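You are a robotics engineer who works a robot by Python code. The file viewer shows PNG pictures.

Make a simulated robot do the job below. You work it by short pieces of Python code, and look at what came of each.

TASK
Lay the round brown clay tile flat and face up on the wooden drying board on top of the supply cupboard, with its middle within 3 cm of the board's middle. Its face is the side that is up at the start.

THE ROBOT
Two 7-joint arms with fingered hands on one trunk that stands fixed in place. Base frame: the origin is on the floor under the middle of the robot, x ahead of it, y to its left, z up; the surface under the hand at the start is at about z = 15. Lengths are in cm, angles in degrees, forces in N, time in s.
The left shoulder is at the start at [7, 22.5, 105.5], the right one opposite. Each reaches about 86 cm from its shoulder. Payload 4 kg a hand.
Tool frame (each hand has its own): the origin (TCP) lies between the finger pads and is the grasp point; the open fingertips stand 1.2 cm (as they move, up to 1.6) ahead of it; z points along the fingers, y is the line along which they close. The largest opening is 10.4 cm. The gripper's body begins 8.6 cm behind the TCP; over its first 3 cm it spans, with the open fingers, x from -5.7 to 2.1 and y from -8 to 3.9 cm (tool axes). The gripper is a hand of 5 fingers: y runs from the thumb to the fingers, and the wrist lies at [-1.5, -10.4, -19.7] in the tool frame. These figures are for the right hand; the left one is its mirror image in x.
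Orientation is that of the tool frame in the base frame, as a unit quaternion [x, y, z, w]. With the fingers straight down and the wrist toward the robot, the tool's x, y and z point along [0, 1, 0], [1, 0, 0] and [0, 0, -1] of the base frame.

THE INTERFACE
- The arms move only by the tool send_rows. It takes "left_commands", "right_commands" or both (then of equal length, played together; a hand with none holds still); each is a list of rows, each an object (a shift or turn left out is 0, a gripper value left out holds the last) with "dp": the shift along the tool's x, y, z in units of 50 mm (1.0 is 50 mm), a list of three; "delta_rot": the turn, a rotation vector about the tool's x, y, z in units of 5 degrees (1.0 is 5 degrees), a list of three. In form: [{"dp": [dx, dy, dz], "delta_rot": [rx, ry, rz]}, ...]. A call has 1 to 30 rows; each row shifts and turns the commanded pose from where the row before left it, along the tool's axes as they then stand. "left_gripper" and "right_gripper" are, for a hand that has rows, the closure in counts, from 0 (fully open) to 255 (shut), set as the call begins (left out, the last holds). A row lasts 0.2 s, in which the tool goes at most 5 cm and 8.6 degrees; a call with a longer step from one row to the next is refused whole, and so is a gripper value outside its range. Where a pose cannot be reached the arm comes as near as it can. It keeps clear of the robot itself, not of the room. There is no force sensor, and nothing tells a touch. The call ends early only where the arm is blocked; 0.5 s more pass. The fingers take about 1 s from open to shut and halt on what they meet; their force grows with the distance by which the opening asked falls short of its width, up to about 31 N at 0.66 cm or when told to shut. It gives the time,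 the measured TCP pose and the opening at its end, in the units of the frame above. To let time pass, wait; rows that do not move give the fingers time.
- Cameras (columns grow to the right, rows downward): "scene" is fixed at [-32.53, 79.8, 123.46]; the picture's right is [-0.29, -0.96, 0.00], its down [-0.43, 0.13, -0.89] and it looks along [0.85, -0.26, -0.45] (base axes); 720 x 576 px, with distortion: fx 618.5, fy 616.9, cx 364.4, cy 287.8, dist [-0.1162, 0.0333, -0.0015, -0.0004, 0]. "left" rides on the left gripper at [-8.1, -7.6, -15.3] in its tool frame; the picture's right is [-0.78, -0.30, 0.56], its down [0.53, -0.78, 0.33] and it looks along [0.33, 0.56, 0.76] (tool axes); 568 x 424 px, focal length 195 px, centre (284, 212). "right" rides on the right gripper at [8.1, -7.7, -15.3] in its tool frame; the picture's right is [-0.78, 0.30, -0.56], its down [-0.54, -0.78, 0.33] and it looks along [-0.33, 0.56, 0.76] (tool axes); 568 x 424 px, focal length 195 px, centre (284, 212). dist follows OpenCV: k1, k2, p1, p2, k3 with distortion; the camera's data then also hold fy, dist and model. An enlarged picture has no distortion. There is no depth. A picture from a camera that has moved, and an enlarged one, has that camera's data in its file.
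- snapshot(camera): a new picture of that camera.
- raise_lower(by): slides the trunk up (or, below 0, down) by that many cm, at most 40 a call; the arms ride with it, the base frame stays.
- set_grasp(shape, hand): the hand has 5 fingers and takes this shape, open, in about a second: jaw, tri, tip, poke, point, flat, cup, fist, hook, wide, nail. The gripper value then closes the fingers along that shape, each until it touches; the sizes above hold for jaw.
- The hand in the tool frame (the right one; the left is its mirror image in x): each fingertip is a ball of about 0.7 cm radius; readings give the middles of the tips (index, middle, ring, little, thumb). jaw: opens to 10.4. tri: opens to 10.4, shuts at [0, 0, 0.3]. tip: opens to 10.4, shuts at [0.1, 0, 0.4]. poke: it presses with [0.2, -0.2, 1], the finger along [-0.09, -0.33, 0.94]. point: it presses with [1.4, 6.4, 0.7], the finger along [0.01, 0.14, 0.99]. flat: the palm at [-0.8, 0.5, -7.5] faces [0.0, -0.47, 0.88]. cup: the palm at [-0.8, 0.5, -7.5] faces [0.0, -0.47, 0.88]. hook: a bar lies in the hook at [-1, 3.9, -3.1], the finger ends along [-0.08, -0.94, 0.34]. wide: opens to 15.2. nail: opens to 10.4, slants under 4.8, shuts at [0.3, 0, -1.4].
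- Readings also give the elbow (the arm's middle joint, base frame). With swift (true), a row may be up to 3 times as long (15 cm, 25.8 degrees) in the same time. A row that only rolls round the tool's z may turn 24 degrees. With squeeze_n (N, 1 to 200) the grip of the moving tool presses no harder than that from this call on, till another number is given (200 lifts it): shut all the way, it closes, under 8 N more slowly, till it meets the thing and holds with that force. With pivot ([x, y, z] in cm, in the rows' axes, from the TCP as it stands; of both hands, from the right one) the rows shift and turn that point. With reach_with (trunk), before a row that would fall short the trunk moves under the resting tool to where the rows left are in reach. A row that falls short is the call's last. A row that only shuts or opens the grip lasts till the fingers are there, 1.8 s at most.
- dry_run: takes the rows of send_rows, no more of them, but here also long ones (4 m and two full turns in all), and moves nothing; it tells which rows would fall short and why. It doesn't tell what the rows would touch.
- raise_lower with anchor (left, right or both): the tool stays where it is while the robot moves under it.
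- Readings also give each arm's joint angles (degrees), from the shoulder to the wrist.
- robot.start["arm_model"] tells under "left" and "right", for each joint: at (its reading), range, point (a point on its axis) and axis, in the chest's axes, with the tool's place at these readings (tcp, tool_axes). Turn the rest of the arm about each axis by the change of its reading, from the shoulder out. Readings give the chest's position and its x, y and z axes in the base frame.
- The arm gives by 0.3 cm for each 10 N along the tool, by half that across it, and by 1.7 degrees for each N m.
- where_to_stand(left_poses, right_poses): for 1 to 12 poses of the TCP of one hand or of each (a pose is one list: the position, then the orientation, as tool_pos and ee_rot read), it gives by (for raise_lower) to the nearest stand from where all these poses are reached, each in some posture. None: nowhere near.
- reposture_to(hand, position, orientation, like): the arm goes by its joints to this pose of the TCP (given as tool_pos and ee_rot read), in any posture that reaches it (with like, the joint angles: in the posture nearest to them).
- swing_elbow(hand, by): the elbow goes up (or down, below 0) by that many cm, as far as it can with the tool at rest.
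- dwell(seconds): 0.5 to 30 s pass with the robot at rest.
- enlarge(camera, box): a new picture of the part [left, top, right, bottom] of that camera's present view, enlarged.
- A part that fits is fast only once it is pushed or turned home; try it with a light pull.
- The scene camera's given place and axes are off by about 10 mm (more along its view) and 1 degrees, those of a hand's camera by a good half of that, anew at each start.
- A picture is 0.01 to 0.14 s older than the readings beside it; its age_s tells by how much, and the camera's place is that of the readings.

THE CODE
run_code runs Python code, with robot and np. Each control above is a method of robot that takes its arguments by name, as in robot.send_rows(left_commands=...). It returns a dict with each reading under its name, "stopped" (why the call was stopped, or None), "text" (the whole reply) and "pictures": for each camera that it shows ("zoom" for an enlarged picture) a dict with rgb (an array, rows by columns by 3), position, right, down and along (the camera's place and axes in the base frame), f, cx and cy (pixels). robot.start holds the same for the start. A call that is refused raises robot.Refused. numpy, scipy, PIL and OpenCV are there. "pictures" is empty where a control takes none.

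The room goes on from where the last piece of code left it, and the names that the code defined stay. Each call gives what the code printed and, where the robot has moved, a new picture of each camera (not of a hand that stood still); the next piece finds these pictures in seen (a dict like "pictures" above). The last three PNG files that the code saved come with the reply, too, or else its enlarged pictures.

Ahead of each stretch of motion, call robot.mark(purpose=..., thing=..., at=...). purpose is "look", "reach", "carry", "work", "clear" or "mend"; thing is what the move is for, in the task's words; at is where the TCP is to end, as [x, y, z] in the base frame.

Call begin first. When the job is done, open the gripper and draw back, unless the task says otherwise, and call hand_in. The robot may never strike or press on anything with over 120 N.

Request:
begin()

```text
The code runs in /workdir/runs/start0.
time: 0.0
left_tool_pos: [34.78, 50.23, 89.42]
left_ee_rot: [0.707, 0.707, 0.001, 0.0]
left_opening: 10.36
left_shape: jaw
left_fingertips: [[-0.59, 5.79, 0.33], [1.06, 5.91, 0.38], [2.77, 6.01, -0.07], [4.28, 5.72, -2.0], [-0.01, -5.88, 0.3]]
left_joint angles: [-20.5, 53.6, 59.3, 122.9, 72.4, -97.1, 0.5]
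left_elbow: [1.43, 50.15, 88.22]
right_tool_pos: [54.88, 8.77, 99.9]
right_ee_rot: [0.707, 0.707, -0.001, 0.0]
right_opening: 10.36
right_shape: jaw
right_fingertips: [[0.62, 5.87, 0.3], [-1.06, 5.94, 0.33], [-2.76, 5.9, -0.04], [-4.28, 5.75, -1.92], [-0.01, -5.87, 0.2]]
right_joint angles: [103.0, 3.9, -80.7, 85.3, -114.5, 95.0, -101.7]
right_elbow: [38.88, -22.82, 113.21]
trunk travel left (down, up): [-55.0, 39.0]
chest position: [-0.02, 0.0, 105.44]
chest axes: [[1.0, 0.0004, -0.0001], [-0.0004, 1.0, -0.0002], [0.0001, 0.0002, 1.0]]
at 0 s; pictures: scene, right, left
```

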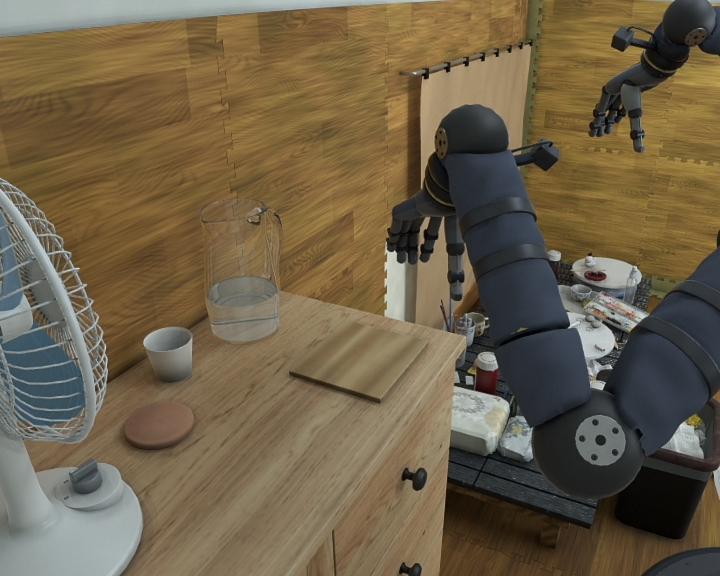

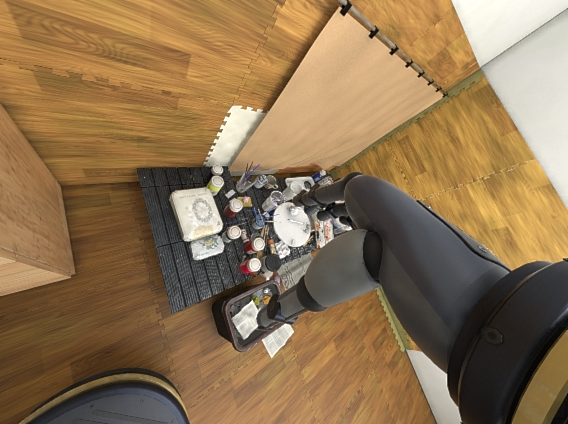

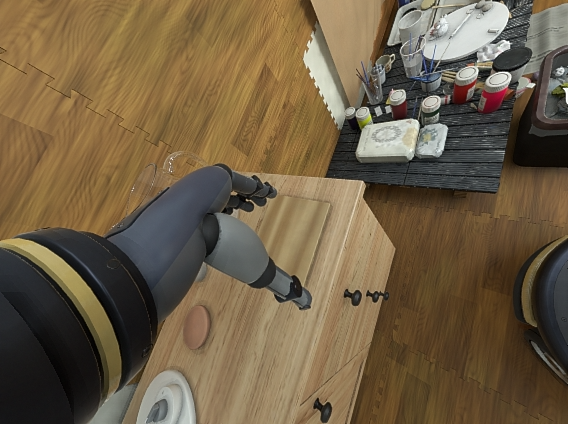

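```python
import json
from PIL import Image
s=robot.start
print({k:v for k,v in s.items() if k not in('pictures','text')})
for c,p in s['pictures'].items():
    print(c,{k:v for k,v in p.items() if k!='rgb'})
z1=robot.enlarge(camera='scene',box=[100,370,220,466])
z2=robot.enlarge(camera='scene',box=[270,290,450,434])
z3=robot.enlarge(camera='left',box=[150,280,250,370])
for z in (z1,z2,z3):
    p=z['pictures']['zoom']; print({k:v for k,v in p.items() if k!='rgb'},p['rgb'].shape)
```

```text
{'stopped': None, 'time': 0.0, 'left_tool_pos': [34.78, 50.23, 89.42], 'left_ee_rot': [0.707, 0.707, 0.001, 0.0], 'left_opening': 10.36, 'left_shape': 'jaw', 'left_fingertips': [[-0.59, 5.79, 0.33], [1.06, 5.91, 0.38], [2.77, 6.01, -0.07], [4.28, 5.72, -2.0], [-0.01, -5.88, 0.3]], 'left_joint angles': [-20.5, 53.6, 59.3, 122.9, 72.4, -97.1, 0.5], 'left_elbow': [1.43, 50.15, 88.22], 'right_tool_pos': [54.88, 8.77, 99.9], 'right_ee_rot': [0.707, 0.707, -0.001, 0.0], 'right_opening': 10.36, 'right_shape': 'jaw', 'right_fingertips': [[0.62, 5.87, 0.3], [-1.06, 5.94, 0.33], [-2.76, 5.9, -0.04], [-4.28, 5.75, -1.92], [-0.01, -5.87, 0.2]], 'right_joint angles': [103.0, 3.9, -80.7, 85.3, -114.5, 95.0, -101.7], 'right_elbow': [38.88, -22.82, 113.21], 'trunk travel left (down, up)': [-55.0, 39.0], 'chest position': [-0.02, 0.0, 105.44], 'chest axes': [[1.0, 0.0004, -0.0001], [-0.0004, 1.0, -0.0002], [0.0001, 0.0002, 1.0]], 'arm_model': {'left': {'at': [-20.47, 53.59, 59.27, 122.89, 72.4, -97.12, 0.53], 'range': [[-66.0, 170.0], [-23.0, 147.0], [-147.0, 147.0], [2.0, 144.0], [-164.0, 164.0], [-115.0, 115.0], [-172.0, 172.0]], 'point': [[6.99, 15.48, 0.01], [6.99, 22.48, 0.01], [4.93, 30.44, -5.49], [1.58, 50.06, -17.39], [9.14, 51.88, -10.91], [24.27, 51.69, 3.77], [27.58, 51.69, -0.63]], 'axis':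 [[0.0, -1.0, -0.0002], [0.9369, 0.0001, -0.3496], [0.2075, -0.805, 0.5559], [0.6615, -0.3031, -0.6859], [-0.7178, 0.0089, -0.6962], [-0.0069, -1.0, -0.0056], [-0.6019, -0.0003, 0.7986]], 'slides': [False, False, False, False, False, False, False], 'tcp': [34.71, 50.2, -15.96], 'tool_axes': [[-0.0004, 1.0, 0.0], [1.0, 0.0004, 0.0001], [0.0001, 0.0, -1.0]]}, 'right': {'at': [103.05, 3.92, -80.66, 85.26, -114.54, 94.99, -101.74], 'range': [[-66.0, 170.0], [-23.0, 147.0], [-147.0, 147.0], [2.0, 144.0], [-164.0, 164.0], [-115.0, 115.0], [-172.0, 172.0]], 'point': [[6.99, -15.52, 0.0], [6.99, -22.52, 0.0], [16.61, -23.2, 2.23], [39.12, -22.82, 7.79], [42.13, -13.44, 10.11], [44.43, 7.12, 14.15], [47.75, 7.12, 9.76]], 'axis': [[0.0, -1.0, -0.0002], [0.2259, 0.0002, -0.9742], [0.9719, -0.0685, 0.2253], [-0.2337, -0.1622, 0.9587], [0.1092, 0.9754, 0.1917], [-0.7818, 0.2034, -0.5894], [0.602, 0.0004, -0.7985]], 'slides': [False, False, False, False, False, False, False], 'tcp': [54.88, 8.63, -5.57], 'tool_axes': [[-0.0003, 1.0, 0.0002], [1.0, 0.0003, 0.0003], [0.0003, 0.0002, -1.0]]}}}
scene {'position': array([-32.53,  79.8 , 123.46]), 'right': array([-0.2888, -0.9574,  0.    ]), 'down': array([-0.4321,  0.1303, -0.8923]), 'along': array([ 0.8543, -0.2577, -0.4514]), 'f': 618.5, 'cx': 364.4, 'cy': 287.8, 'fy': 616.9, 'dist': array([-0.1162,  0.0333, -0.0015, -0.0004,  0.    ]), 'model': 'radial', 'age_s': 0.048}
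right {'position': array([ 47.19,  16.92, 115.2 ]), 'right': array([ 0.297 , -0.776 ,  0.5564]), 'down': array([-0.7763, -0.5355, -0.3324]), 'along': array([ 0.5559, -0.3332, -0.7616]), 'f': 194.9, 'cx': 284.0, 'cy': 212.0, 'age_s': 0.043}
left {'position': array([ 26.96,  42.11, 104.62]), 'right': array([-0.295 , -0.7775, -0.5554]), 'down': array([-0.7778,  0.533 , -0.333 ]), 'along': array([ 0.555 ,  0.3337, -0.762 ]), 'f': 194.9, 'cx': 284.0, 'cy': 212.0, 'age_s': 0.024}
{'position': array([-32.53,  79.8 , 123.46]), 'right': array([-0.2888, -0.9574,  0.    ]), 'down': array([-0.4321,  0.1303, -0.8923]), 'along': array([ 0.8543, -0.2577, -0.4514]), 'f': 3504.5, 'cx': 1545.1, 'cy': -469.5, 'age_s': 0.048} (579, 720, 3)
{'position': array([-32.53,  79.8 , 123.46]), 'right': array([-0.2888, -0.9574,  0.    ]), 'down': array([-0.4321,  0.1303, -0.8923]), 'along': array([ 0.8543, -0.2577, -0.4514]), 'f': 2449.5, 'cx': 377.5, 'cy': -8.4, 'age_s': 0.048} (579, 720, 3)
{'position': array([ 26.96,  42.11, 104.62]), 'right': array([-0.295 , -0.7775, -0.5554]), 'down': array([-0.7778,  0.533 , -0.333 ]), 'along': array([ 0.555 ,  0.3337, -0.762 ]), 'f': 918.0, 'cx': 679.7, 'cy': -320.4, 'age_s': 0.024} (424, 568, 3)
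at 0 s; pictures: 002_zoom.png, 003_zoom.png, 004_zoom.png
```

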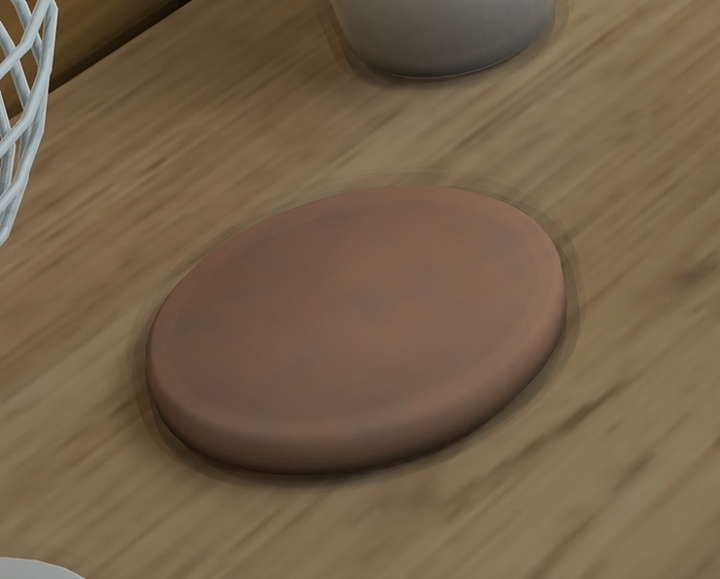

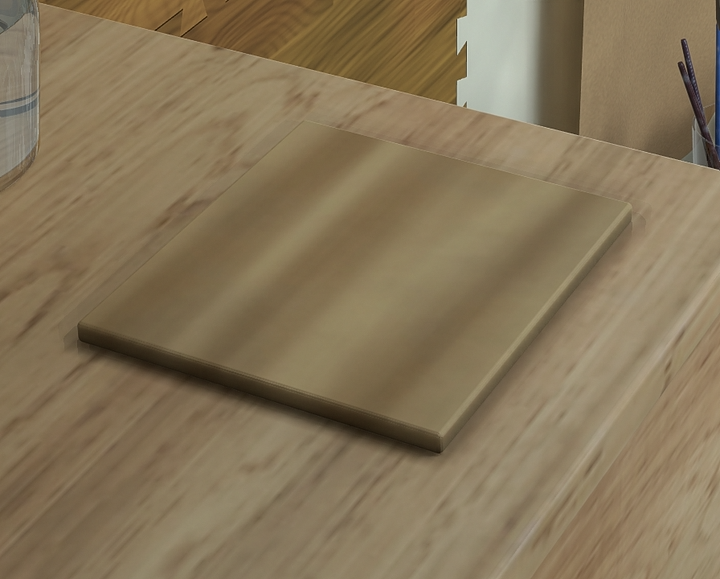

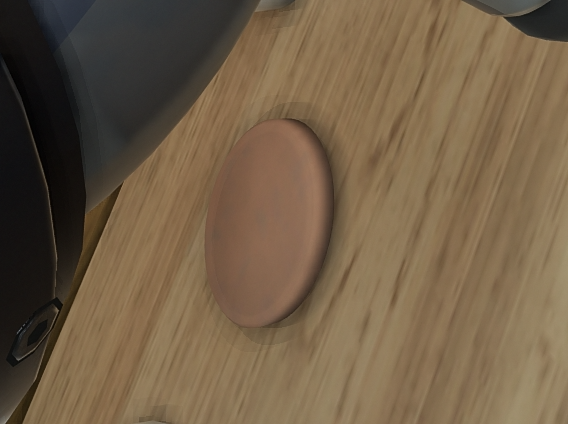

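```python
z4=robot.enlarge(camera='left',box=[230,160,400,300])
z5=robot.enlarge(camera='left',box=[110,230,370,424])
z6=robot.enlarge(camera='scene',box=[0,170,330,576])
for z in (z4,z5,z6):
    p=z['pictures']['zoom']; print({k:v for k,v in p.items() if k in('f','cx','cy')},p['rgb'].shape)
```

```text
{'f': 590.2, 'cx': 190.1, 'cy': 157.5} (424, 568, 3)
{'f': 425.7, 'cx': 380.1, 'cy': -39.1} (424, 568, 3)
{'f': 829.3, 'cx': 523.4, 'cy': 164.6} (579, 720, 3)
at 0 s; pictures: 005_zoom.png, 006_zoom.png, 007_zoom.png
```

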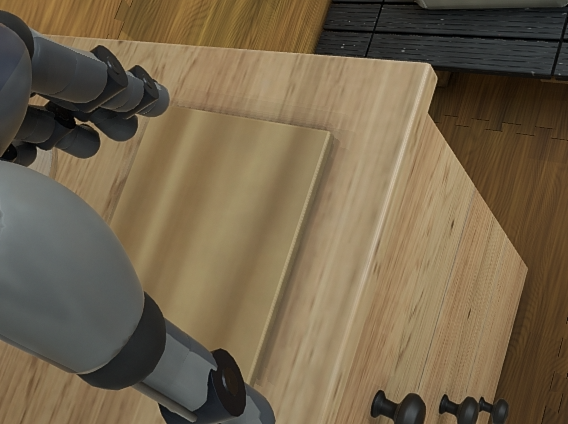

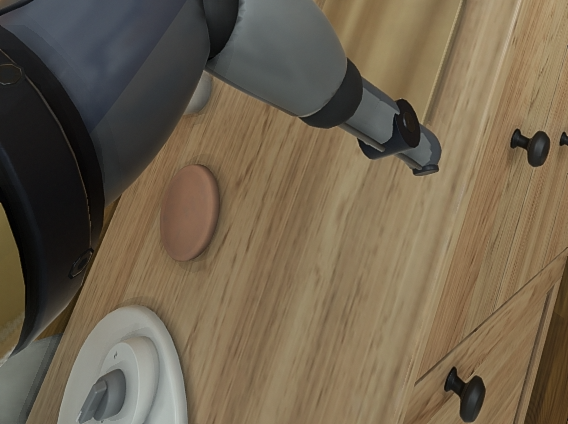

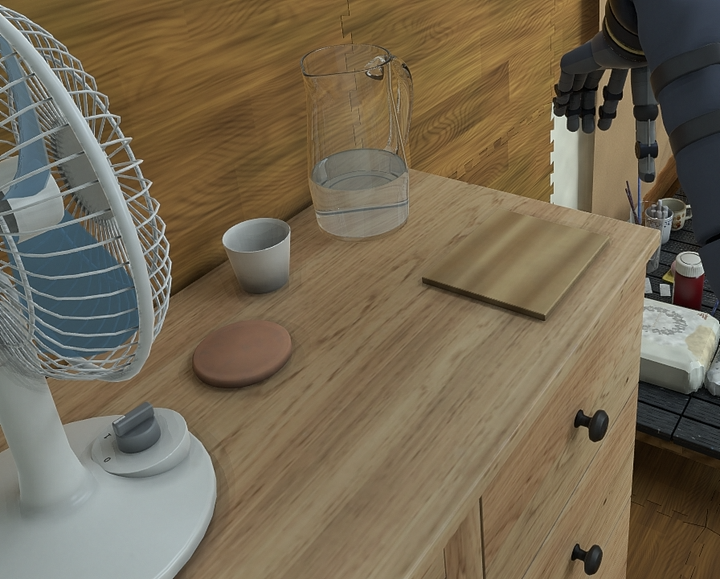

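```python
def P(z): return z['pictures']['zoom']
def ray(p,u,v):
    d=p['along']+p['right']*(u-p['cx'])/p['f']+p['down']*(v-p['cy'])/p['f']
    return np.array(p['position'],float),d/np.linalg.norm(d)
def tri(*rs):
    A=np.zeros((3,3));b=np.zeros(3)
    for o,d in rs:
        M=np.eye(3)-np.outer(d,d);A+=M;b+=M@o
    x=np.linalg.solve(A,b)
    return x.round(2),[round(float(np.linalg.norm(np.cross(x-o,d))),2) for o,d in rs]
def onz(p,u,v,z):
    o,d=ray(p,u,v);return o+d*(z-o[2])/d[2]
def proj(p,X):
    X=np.array(X,float)-p['position'];return np.array([p['cx']+p['f']*(X@p['right'])/(X@p['along']),p['cy']+p['f']*(X@p['down'])/(X@p['along'])])
print('tile',tri(ray(P(z1),356,328),ray(P(z3),269,222)))
print('board corner',tri(ray(P(z2),630,205),ray(P(z4),331,132)))
print('board far corner',tri(ray(P(z2),306,121),ray(P(z4),172,105)))
print('cup corner',tri(ray(P(z6),659,231),ray(P(z4),430,64)))
print('knob',tri(ray(P(z6),598,425),ray(P(z5),537,149)))
print('fan knob',tri(ray(P(z6),133,417),ray(P(z5),93,402)))
```

```text
tile (array([37.07, 87.98, 71.07]), [0.83, 0.83])
board corner (array([45.77, 46.22, 71.49]), [0.81, 0.81])
board far corner (array([56.33, 56.42, 71.04]), [0.32, 0.32])
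cup corner (array([46.89, 39.1 , 70.25]), [0.77, 0.77])
knob (array([30.66, 53.2 , 57.61]), [1.01, 1.01])
fan knob (array([24.61, 95.47, 76.21]), [0.72, 0.72])
at 0 s; pictures: none, as the robot has not moved
```

```python
for zt in (69.5,70.5,71.5):
    print('z',zt)
    c=[onz(P(z2),u,v,zt+0.8) for u,v in [(306,121),(631,204),(441,435),(78,323)]]
    print(' board',np.round(c,1).tolist(),np.mean(c,0).round(1),[round(np.linalg.norm(c[i]-c[(i+1)%4]),1) for i in range(4)])
    pts=np.array([onz(P(z1),u,v,zt+1.0) for u,v in [(146,365),(165,300),(230,240),(320,199),(420,186),(500,200),(552,240),(566,290)]])
    A=np.c_[2*pts[:,:2],np.ones(len(pts))];b=(pts[:,:2]**2).sum(1);x=np.linalg.lstsq(A,b,rcond=None)[0]
    print(' tile top',x[:2].round(2),np.sqrt(x[2]+x[0]**2+x[1]**2).round(2))
    print(' cup base',onz(P(z6),264,281,zt).round(1),'jug',onz(P(z6),363,220,zt).round(1),'fan base edge',onz(P(z6),215,500,zt).round(1), 'fan knob',onz(P(z6),133,417,zt+6).round(1))
    print(' edge',onz(P(z6),659,231,zt).round(1),onz(P(z6),420,570,zt).round(1),onz(P(z6),412,169,zt).round(1),onz(P(z6),170,292,zt).round(1))
z7=robot.enlarge(camera='scene',box=[370,190,490,310])
z8=robot.enlarge(camera='scene',box=[560,60,680,170])
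```

```text
z 69.5
 board [[57.0, 56.0, 70.3], [46.6, 45.1, 70.3], [34.1, 57.3, 70.3], [44.7, 68.4, 70.3]] [45.6 56.7 70.3] [np.float64(15.1), np.float64(17.5), np.float64(15.3), np.float64(17.4)]
 tile top [37.22 87.57] 4.67
 cup base [50.2 85.4 69.5] jug [60.5 73.1 69.5] fan base edge [19.7 89.8 69.5] fan knob [24.4 95.2 75.5]
 edge [47.2 38.1 69.5] [ 8.8 75.3 69.5] [72.9 64.6 69.5] [51.  95.4 69.5]
z 70.5
 board [[55.3, 56.5, 71.3], [45.1, 45.7, 71.3], [32.9, 57.8, 71.3], [43.2, 68.6, 71.3]] [44.1 57.1 71.3] [np.float64(14.9), np.float64(17.2), np.float64(15.0), np.float64(17.1)]
 tile top [35.9  87.42] 4.58
 cup base [48.7 85.3 70.5] jug [58.8 73.2 70.5] fan base edge [18.8 89.6 70.5] fan knob [23.2 94.9 76.5]
 edge [45.7 38.9 70.5] [ 8.  75.3 70.5] [70.9 64.9 70.5] [49.5 95.1 70.5]
z 71.5
 board [[53.7, 56.9, 72.3], [43.6, 46.4, 72.3], [31.6, 58.2, 72.3], [41.8, 68.8, 72.3]] [42.7 57.6 72.3] [np.float64(14.6), np.float64(16.8), np.float64(14.7), np.float64(16.8)]
 tile top [34.58 87.28] 4.49
 cup base [47.1 85.2 71.5] jug [57.1 73.3 71.5] fan base edge [17.8 89.5 71.5] fan knob [22.1 94.6 77.5]
 edge [44.2 39.7 71.5] [ 7.2 75.4 71.5] [68.9 65.2 71.5] [47.9 94.8 71.5]
at 0 s; pictures: 008_zoom.png, 009_zoom.png
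```

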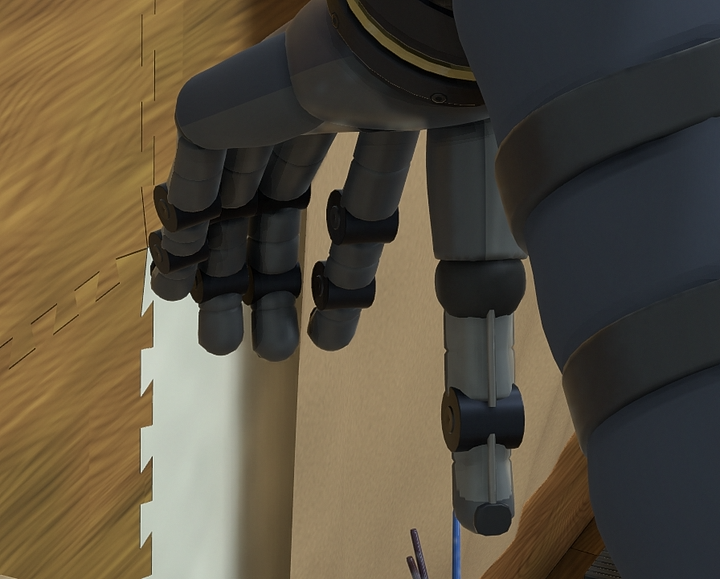

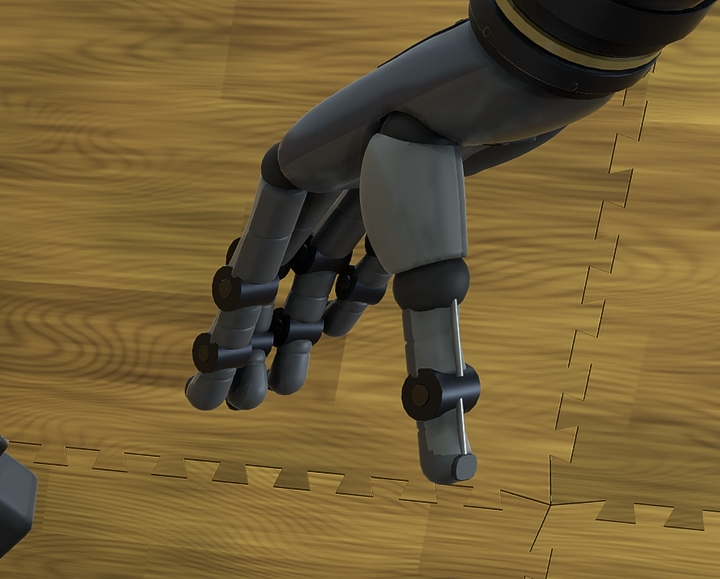

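```python
from scipy.spatial.transform import Rotation as R
def tips(r,h):
    return np.array(r[h+'_tool_pos'])+R.from_quat(r[h+'_ee_rot']).apply(r[h+'_fingertips'])
TL=tips(s,'left');TR=tips(s,'right')
oL=np.array([(331,328),(275,337),(221,332),(173,279),(483,506)]);oR=np.array([(207,389),(247,387),(288,374),(340,320),(446,458)])
for X,o in zip(TL,oL): print(proj(P(z7),X).round(0),o)
for X,o in zip(TR,oR): print(proj(P(z8),X).round(0),o)
print(P(z7)['f'],P(z8)['f'])
z9=robot.enlarge(camera='left',box=[215,160,335,320])
p=P(z9)
print([proj(p,X).round(0).tolist() for X in TL],p['f'])
```

```text
[312. 304.] [331 328]
[257. 311.] [275 337]
[200. 302.] [221 332]
[155. 249.] [173 279]
[458. 481.] [483 506]
[194. 380.] [207 389]
[233. 377.] [247 387]
[276. 364.] [288 374]
[324. 310.] [340 320]
[430. 451.] [446 458]
2953.9 3019.1
[[278.0, 105.0], [250.0, 124.0], [214.0, 140.0], [158.0, 149.0], [365.0, 402.0]] 516.4
at 0 s; pictures: 010_zoom.png
```

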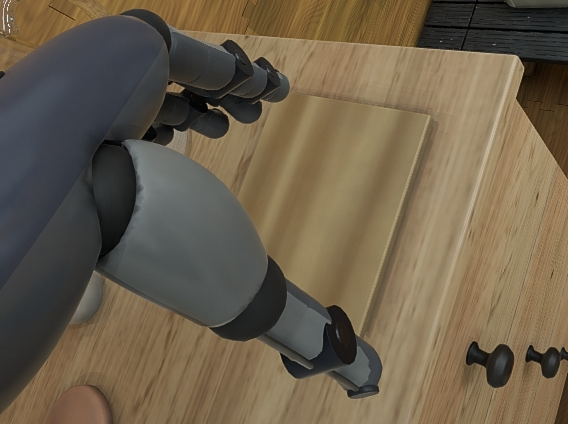

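```python
z10=robot.enlarge(camera='scene',box=[0,170,200,576])
z11=robot.enlarge(camera='left',box=[90,340,230,424])
z12=robot.enlarge(camera='scene',box=[120,180,320,400])
for z in (z10,z11,z12):
    p=P(z); print({k:v for k,v in p.items() if k in('f','cx','cy')},p['rgb'].shape)
def Rdown(head):
    a=np.radians(head);y=np.array([np.cos(a),np.sin(a),0]);z=np.array([0,0,-1.]);x=np.cross(y,z)
    return R.from_matrix(np.c_[x,y,z])
for h in (30,45,65,80):
    q=Rdown(h).as_quat().tolist()
    r=robot.where_to_stand(left_poses=[[36.7,87.6,71.3]+q,[36.7,87.6,78]+q,[45,57,72]+q])
    print(h,r['text'])
```

```text
{'f': 829.3, 'cx': 523.4, 'cy': 164.6} (579, 720, 3)
{'f': 790.6, 'cx': 787.1, 'cy': -436.1} (424, 568, 3)
{'f': 1587.8, 'cx': 737.7, 'cy': 282.7} (579, 720, 3)
30 by: None
45 by: None
65 by: None
80 by: None
at 0 s; pictures: scene, 011_zoom.png, 012_zoom.png, 013_zoom.png
```

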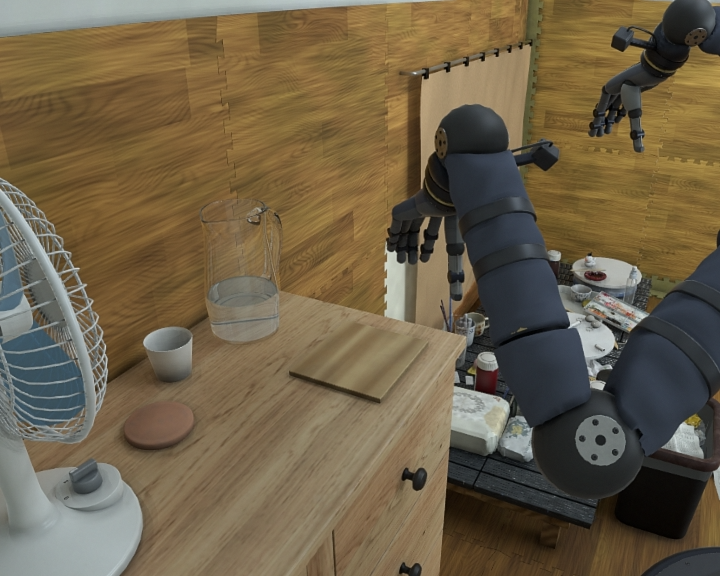

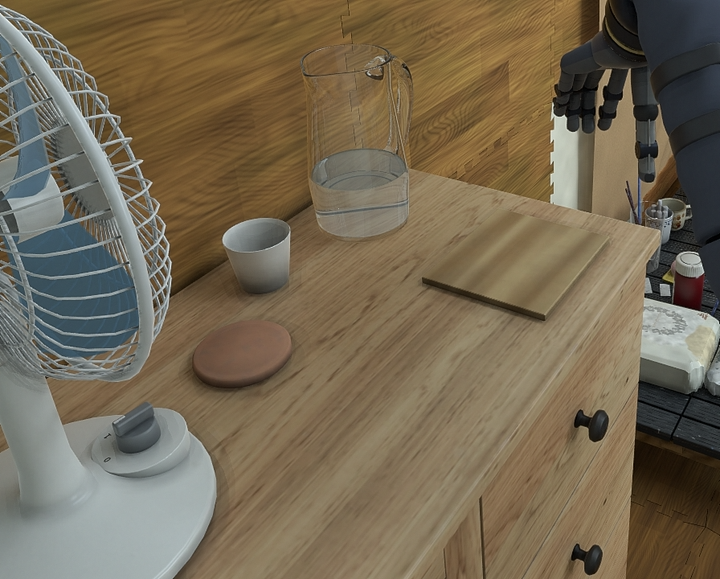

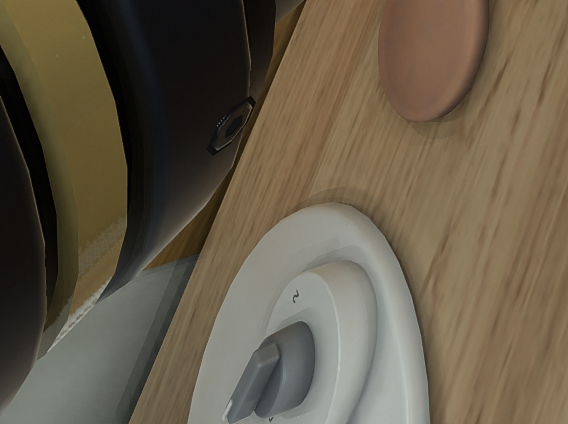

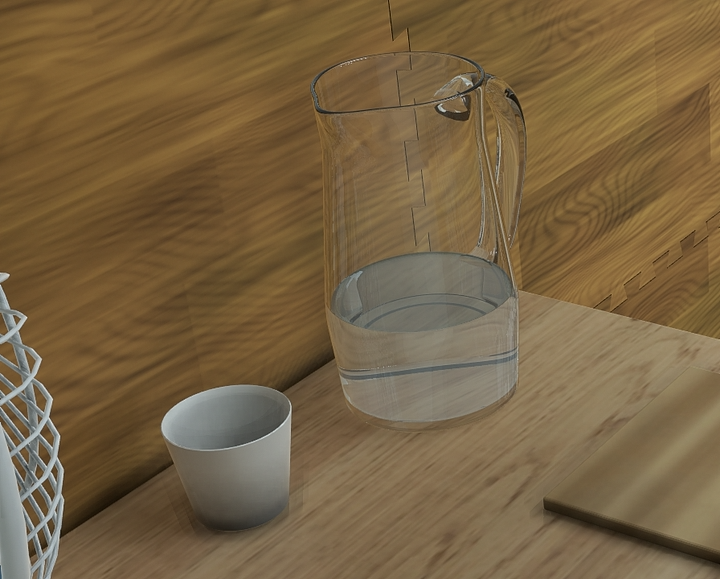

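```python
for h in (30,45,65,80):
    q=Rdown(h).as_quat().tolist()
    print(h,[robot.where_to_stand(left_poses=[pp+q])['by'] for pp in ([36.7,87.6,71.3],[36,86,71.3],[35,84,71.3],[34,81,71.3],[45,57,72])])
def rows_to(p0,R0,p1,R1,n=None,step=4.0,astep=7.0):
    p0=np.array(p0,float);p1=np.array(p1,float)
    rv=(R0.inv()*R1).as_rotvec()
    if n is None: n=int(max(1,np.ceil(np.linalg.norm(p1-p0)/step),np.ceil(np.degrees(np.linalg.norm(rv))/astep)))
    out=[];Rc=R0
    for i in range(n):
        out.append({'dp':(Rc.inv().apply((p1-p0)/n)/5).tolist(),'delta_rot':(np.degrees(rv)/n/5).tolist()})
        Rc=Rc*R.from_rotvec(rv/n)
    return out
p0=np.array(s['left_tool_pos']);R0=R.from_quat(s['left_ee_rot'])
rows=rows_to(p0,R0,[36.7,87.6,80],Rdown(65))+rows_to([36.7,87.6,80],Rdown(65),[36.7,87.6,71.3],Rdown(65))
print(robot.dry_run(left_commands=rows)['text'])
```

```text
30 [None, None, -10.0, -10.0, 0.0]
45 [None, None, -10.0, -10.0, 0.0]
65 [None, -10.0, -10.0, -10.0, 0.0]
80 [None, -10.0, -10.0, -10.0, 0.0]
every row is in reach
left fingertips at the last pose, as now bent (base frame): [[39.6, 92.6, 71.0], [38.1, 93.4, 70.9], [36.6, 94.2, 71.3], [35.1, 94.6, 73.2], [34.1, 82.2, 71.2]]
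at 0 s; pictures: scene
```

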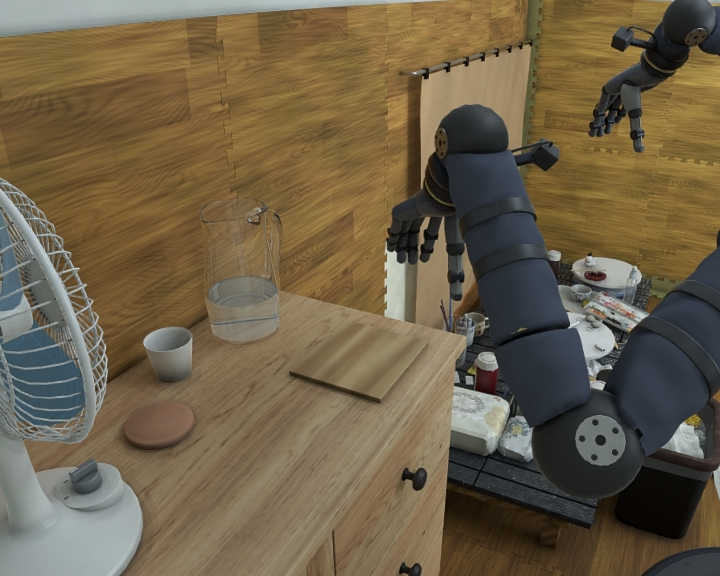

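```python
from scipy.optimize import least_squares
def adj(p,c):
    q=dict(p);Rr=R.from_rotvec(np.radians(c[3:6]))
    B=np.c_[p['right'],p['down'],p['along']]
    q['position']=p['position']+B@c[:3]
    B2=B@Rr.as_matrix()
    q['right'],q['down'],q['along']=B2.T
    return q
pairs=[((z1,356,328),(z3,269,222)),((z2,630,205),(z4,331,132)),((z2,306,121),(z4,172,105)),((z6,659,231),(z4,430,64)),((z6,598,425),(z5,537,149)),((z6,133,417),(z5,93,402))]
o9=np.array([(274,87),(247,108),(214,123),(160,133),(362,376)])
def res(x):
    cs,cl=x[:6],x[6:12];X=x[12:].reshape(-1,3);r=[]
    r+=list(cs/np.array([.7,.7,1.2,.7,.7,.7]));r+=list(cl/np.array([.4,.4,.6,.4,.4,.4]))
    for Y,o in zip(TL,oL): r+=list((proj(adj(P(z7),cs),Y)-o)/6)
    for Y,o in zip(TR,oR): r+=list((proj(adj(P(z8),cs),Y)-o)/6)
    for Y,o in zip(TL[:3],o9[:3]): r+=list((proj(adj(P(z9),cl),Y)-o)/4)
    r+=list((proj(adj(P(z9),cl),TL[4])-o9[4])/8)
    for Y,(a,b) in zip(X,pairs):
        r+=list((proj(adj(P(a[0]),cs),Y)-a[1:])/(P(a[0])['f']*0.002))
        r+=list((proj(adj(P(b[0]),cl),Y)-b[1:])/(P(b[0])['f']*0.004))
    r+=[(X[1,2]-X[2,2])/.1,(X[1,2]-X[3,2]-0.9)/.25,(X[0,2]-X[3,2]-0.7)/.25]
    return np.array(r)
x0=np.r_[np.zeros(12),np.array([tri(ray(P(a[0]),*a[1:]),ray(P(b[0]),*b[1:]))[0] for a,b in pairs]).ravel()]
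so=least_squares(res,x0);cs,cl=so.x[:6],so.x[6:12]
print(cs.round(2),cl.round(2),so.cost);print(so.x[12:].reshape(-1,3).round(2))
cov=np.linalg.inv(so.jac.T@so.jac);print(np.sqrt(np.diag(cov))[12:18].round(2))
zt=so.x[12:].reshape(-1,3)[3,2]
p6=adj(P(z6),cs)
pil=onz(p6,55,487,zt+2.5);kn=onz(p6,135,432,zt+4.5);print('pillar',pil.round(1),'knob',kn.round(1))
ring=[(0,15),(50,80),(90,150),(122,220),(141,280),(147,330),(138,362),(110,376),(70,375)]
def ringpts(x,n=360):
    c=x[:3];a=x[3];tl=x[4];nrm=np.array([np.cos(a)*np.cos(tl),np.sin(a)*np.cos(tl),np.sin(tl)]);t=np.array([-np.sin(a),np.cos(a),0]);u=np.cross(nrm,t)
    th=np.linspace(0,2*np.pi,n);return c+x[5]*(np.outer(np.cos(th),t)+np.outer(np.sin(th),u)),nrm,t
def rr(x):
    pts,nrm,t=ringpts(x,1500);uv=np.array([proj(p6,Y) for Y in pts])
    r=[np.min(np.linalg.norm(uv-o,axis=1))/2 for o in ring]
    d=x[:3]-pil
    return r+[d@t/1.0,(d[:2]@nrm[:2]-5)/3,x[4]/0.15]
a0=np.arctan2(*(kn-pil)[1::-1])
sr=least_squares(rr,[pil[0]+3,pil[1]-4,100,a0,0,15],diff_step=1e-3);print(np.degrees(a0),sr.x.round(2),np.degrees(sr.x[3:5]),sr.cost)
print(ringpts(sr.x,13)[0].round(1))
```

```text
[-0.47 -0.32  0.77  0.34 -0.04  0.59] [ 0.16  0.59 -0.68 -0.17 -0.09 -0.06] 12.201942955385286
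[[36.31 87.78 72.34]
 [45.11 46.72 72.38]
 [55.16 56.69 72.35]
 [45.88 39.79 71.56]
 [30.13 53.63 59.14]
 [23.98 95.04 77.5 ]]
[0.33 0.37 0.34 0.31 0.17 0.33]
pillar [ 22.1 101.   74.1] knob [24.  95.2 76.1]
-71.57158449051376 [ 2.4430e+01  1.0033e+02  9.9340e+01 -8.4000e-01  5.0000e-02  1.6210e+01] [-48.22664649   3.14592827] 4.921709806407489
[[ 36.5 111.1  99.3]
 [ 34.6 110.  107.4]
 [ 30.  106.3 113.4]
 [ 23.8 101.  115.5]
 [ 17.9  95.5 113.4]
 [ 13.7  91.3 107.4]
 [ 12.3  89.5  99.3]
 [ 14.3  90.6  91.2]
 [ 18.9  94.4  85.3]
 [ 25.   99.7  83.2]
 [ 31.  105.2  85.3]
 [ 35.2 109.3  91.2]
 [ 36.5 111.1  99.3]]
at 0 s; pictures: none, as the robot has not moved
```

```python
import cv2
def mosaic(cam,box,nx,ny):
    out=[]
    xs=np.linspace(box[0],box[2],nx+1);ys=np.linspace(box[1],box[3],ny+1)
    for i in range(nx):
        for j in range(ny):
            out.append(P(robot.enlarge(camera=cam,box=[int(xs[i]),int(ys[j]),int(xs[i+1]),int(ys[j+1])])))
    return out
M0=mosaic('left',[130,160,400,424],3,4)
MS=mosaic('scene',[100,280,480,576],3,3)
robot.mark(purpose='reach',thing='round brown clay tile',at=[36.3,87.5,78.5])
r=robot.raise_lower(by=-10);print(r['text'])
def pose(r): return np.array(r['left_tool_pos'],float),R.from_quat(r['left_ee_rot'])
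p0,R0=pose(r)
Rg=Rdown(60)
rows=rows_to(p0,R0,[36.3,87.5,78.5],Rg,n=12)
print(robot.dry_run(left_commands=rows)['text'])
```

```text
time: 1.8
left_tool_pos: [34.74, 50.15, 79.74]
left_ee_rot: [0.707, 0.707, 0.001, 0.0]
left_opening: 10.36
left_shape: jaw
left_fingertips: [[-0.59, 5.79, 0.33], [1.06, 5.91, 0.38], [2.77, 6.01, -0.07], [4.28, 5.72, -2.0], [-0.01, -5.88, 0.3]]
left_joint angles: [-20.5, 53.5, 59.1, 122.9, 72.3, -97.0, 0.5]
left_elbow: [1.57, 49.82, 78.17]
right_tool_pos: [54.81, 8.6, 89.96]
right_ee_rot: [0.707, 0.707, -0.001, 0.0]
right_opening: 10.36
right_shape: jaw
right_fingertips: [[0.62, 5.87, 0.3], [-1.06, 5.94, 0.33], [-2.76, 5.9, -0.04], [-4.28, 5.75, -1.92], [-0.01, -5.87, 0.2]]
right_joint angles: [103.0, 4.0, -80.7, 85.3, -114.6, 94.9, -101.7]
right_elbow: [39.05, -22.91, 103.45]
trunk travel left (down, up): [-45.0, 49.0]
chest position: [0.04, -0.06, 95.6]
chest axes: [[1.0, 0.0, 0.0002], [0.0, 1.0, 0.0], [-0.0002, 0.0, 1.0]]
every row is in reach
left fingertips at the last pose, as now bent (base frame): [[39.7, 92.3, 77.9], [38.3, 93.2, 77.8], [36.8, 94.2, 78.2], [35.4, 94.6, 80.1], [33.3, 82.5, 78.0]]
at 2 s; pictures: scene, right, left, 059_zoom.png, 060_zoom.png, 061_zoom.png
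```

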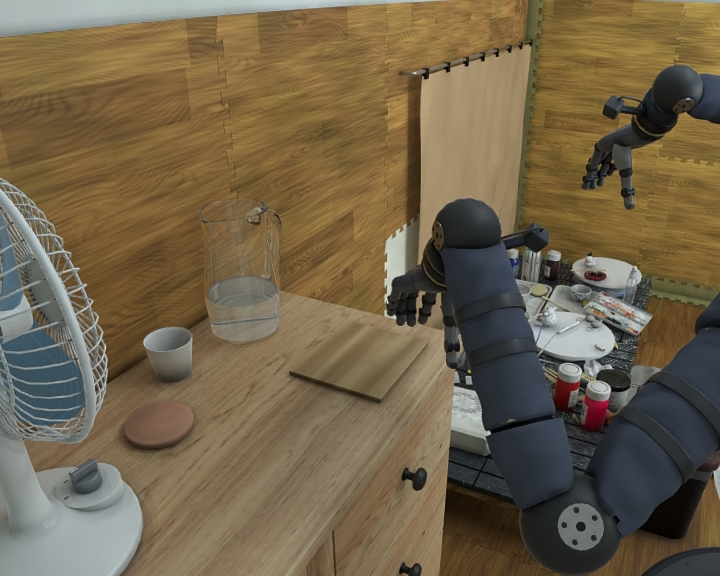

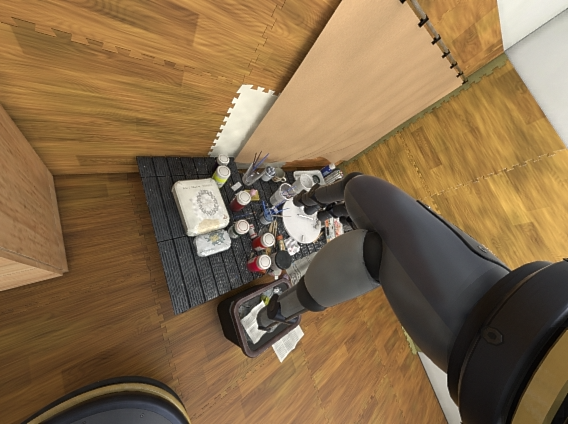

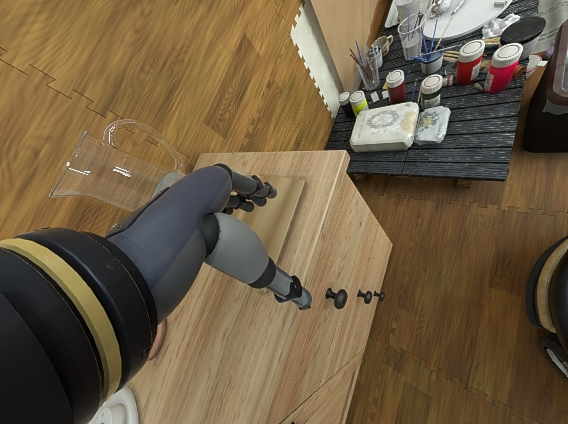

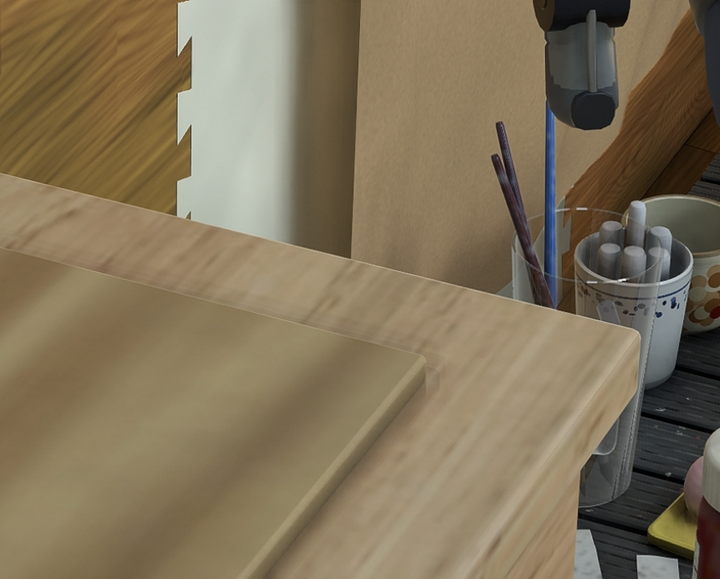

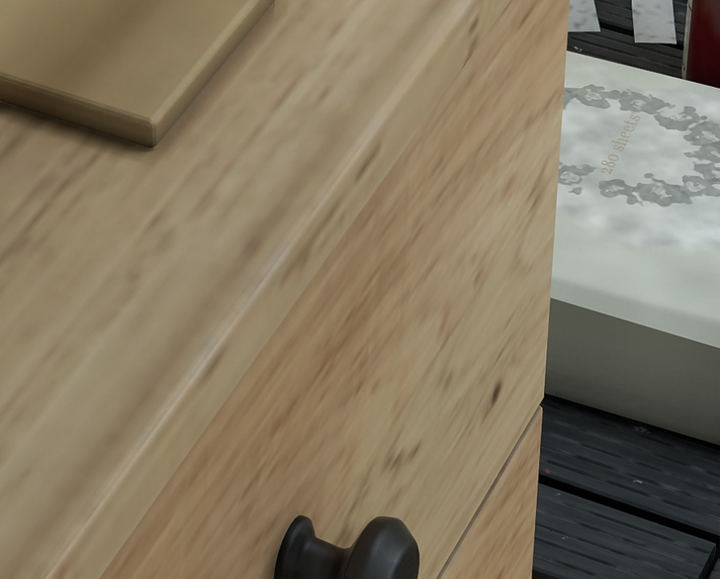

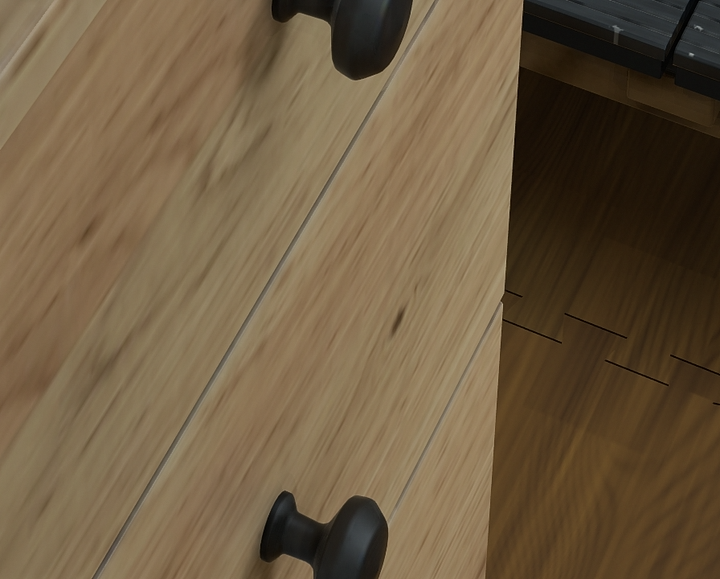

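```python
zb1=robot.enlarge(camera='left',box=[240,140,380,245])
M1=mosaic('left',[130,230,370,424],3,3)
r=robot.send_rows(left_commands=rows);print(r['text'])
cmd_p,cmd_R=np.array([36.3,87.5,78.5]),Rg
zt1=robot.enlarge(camera='left',box=[240,190,380,310])
zs1=robot.enlarge(camera='scene',box=[100,330,260,460])
Image.fromarray(P(zb1)['rgb']).save('a.png');Image.fromarray(P(zt1)['rgb']).save('b.png');Image.fromarray(P(zs1)['rgb']).save('c.png')
```

```text
time: 4.8
left_tool_pos: [36.14, 87.63, 78.16]
left_ee_rot: [0.259, 0.966, -0.002, -0.002]
left_opening: 10.37
left_shape: jaw
left_fingertips: [[-0.59, 5.79, 0.33], [1.06, 5.91, 0.38], [2.77, 6.01, -0.07], [4.28, 5.72, -2.0], [-0.01, -5.88, 0.3]]
left_joint angles: [-21.1, 95.9, 13.8, 41.0, 89.6, -53.6, 15.9]
left_elbow: [10.24, 55.4, 98.12]
right_tool_pos: [55.05, 8.61, 89.9]
right_ee_rot: [0.707, 0.707, -0.001, 0.0]
right_opening: 10.36
right_shape: jaw
right_fingertips: [[0.62, 5.87, 0.3], [-1.06, 5.94, 0.33], [-2.76, 5.9, -0.04], [-4.28, 5.75, -1.92], [-0.01, -5.87, 0.2]]
right_joint angles: [103.4, 3.9, -80.4, 84.9, -114.2, 95.1, -102.0]
right_elbow: [39.22, -22.69, 102.95]
left joints allow a turn about the tool's z of: [20.0, -50.0]
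trunk travel left (down, up): [-45.0, 49.0]
chest position: [-0.05, 0.03, 95.21]
chest axes: [[1.0, 0.0002, -0.0007], [-0.0002, 1.0, -0.0003], [0.0007, 0.0003, 1.0]]
at 5 s; pictures: scene, left, a.png, b.png, c.png
```

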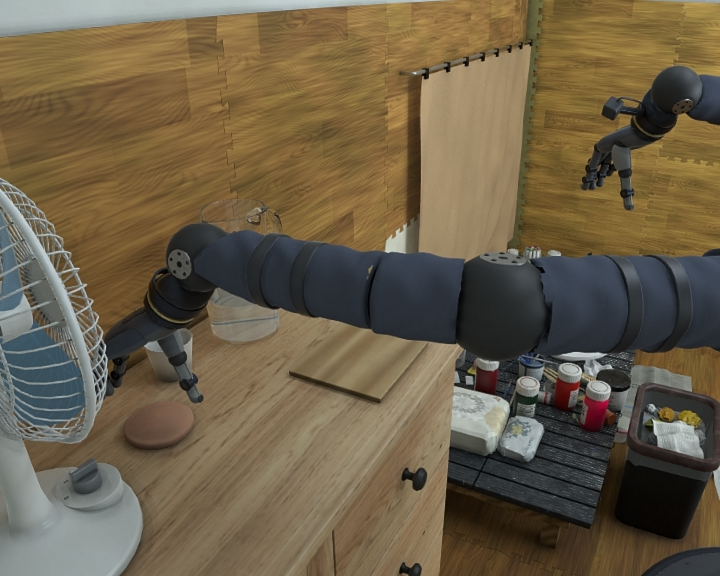

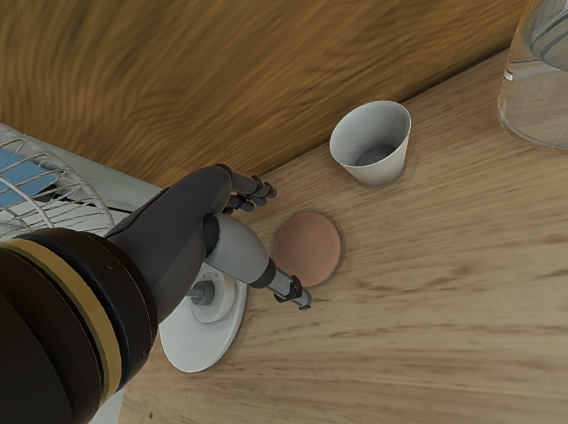

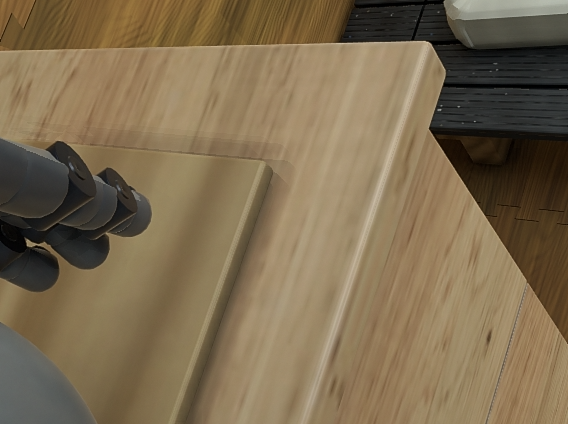

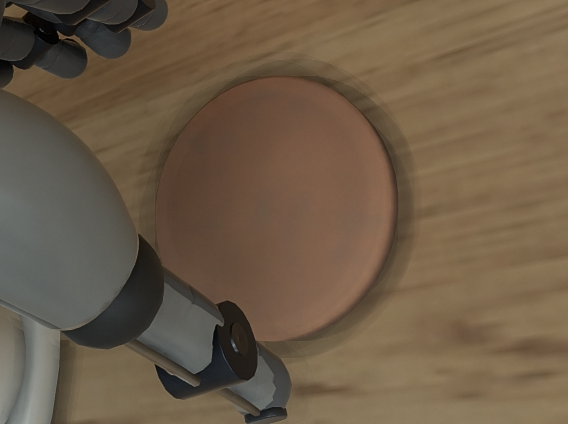

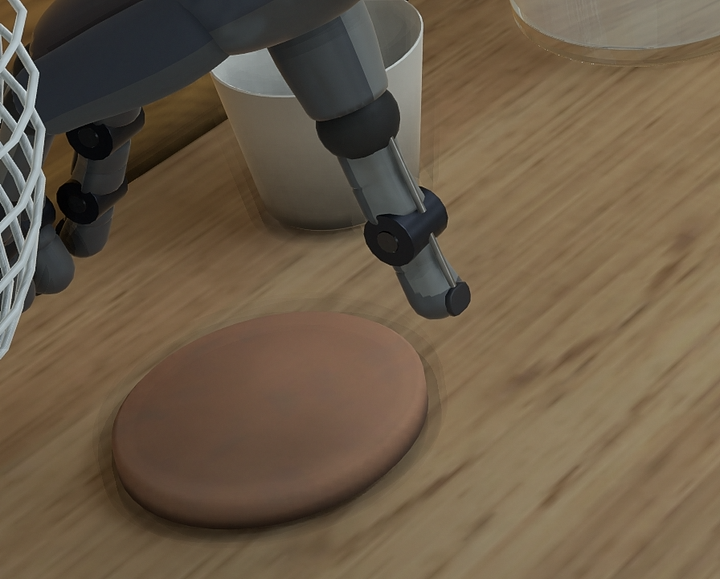

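```python
r1=r
zt2=robot.enlarge(camera='left',box=[255,203,365,297])
zf=robot.enlarge(camera='left',box=[205,160,300,230])
zth=robot.enlarge(camera='left',box=[245,255,340,325])
M2=mosaic('left',[170,190,560,424],4,3)
def outline(p,c,rad,n=72):
    im=cv2.GaussianBlur(p['rgb'].astype(np.float32),(0,0),1.2)
    k=(im[...,0]-im[...,1])/(im[...,1]-im[...,2]+8)
    return k
ims=[]
for z in (z1,z3,zt2):
    k=outline(P(z),None,None);ims.append(cv2.resize(np.clip(k*100,0,255).astype(np.uint8),(568,424)))
Image.fromarray(np.hstack(ims)).save('a.png')
Image.fromarray(P(zt2)['rgb']).resize((1136,848),Image.LANCZOS).save('b.png')
Image.fromarray(np.hstack([P(zf)['rgb'],P(zth)['rgb']])).save('c.png')
TL1=tips(r1,'left')
print([proj(P(zf),X).round(0).tolist() for X in TL1[:4]],proj(P(zth),TL1[4]).round(0),P(zf)['f'])
print([proj(adj(P(zs1),cs),X).round(0).tolist() for X in TL1])
```

```text
[[405.0, 243.0], [339.0, 288.0], [258.0, 323.0], [130.0, 345.0]] [365. 359.] 1165.1
[[78.0, 235.0], [42.0, 269.0], [-0.0, 290.0], [-39.0, 267.0], [430.0, 295.0]]
at 5 s; pictures: a.png, b.png, c.png
```

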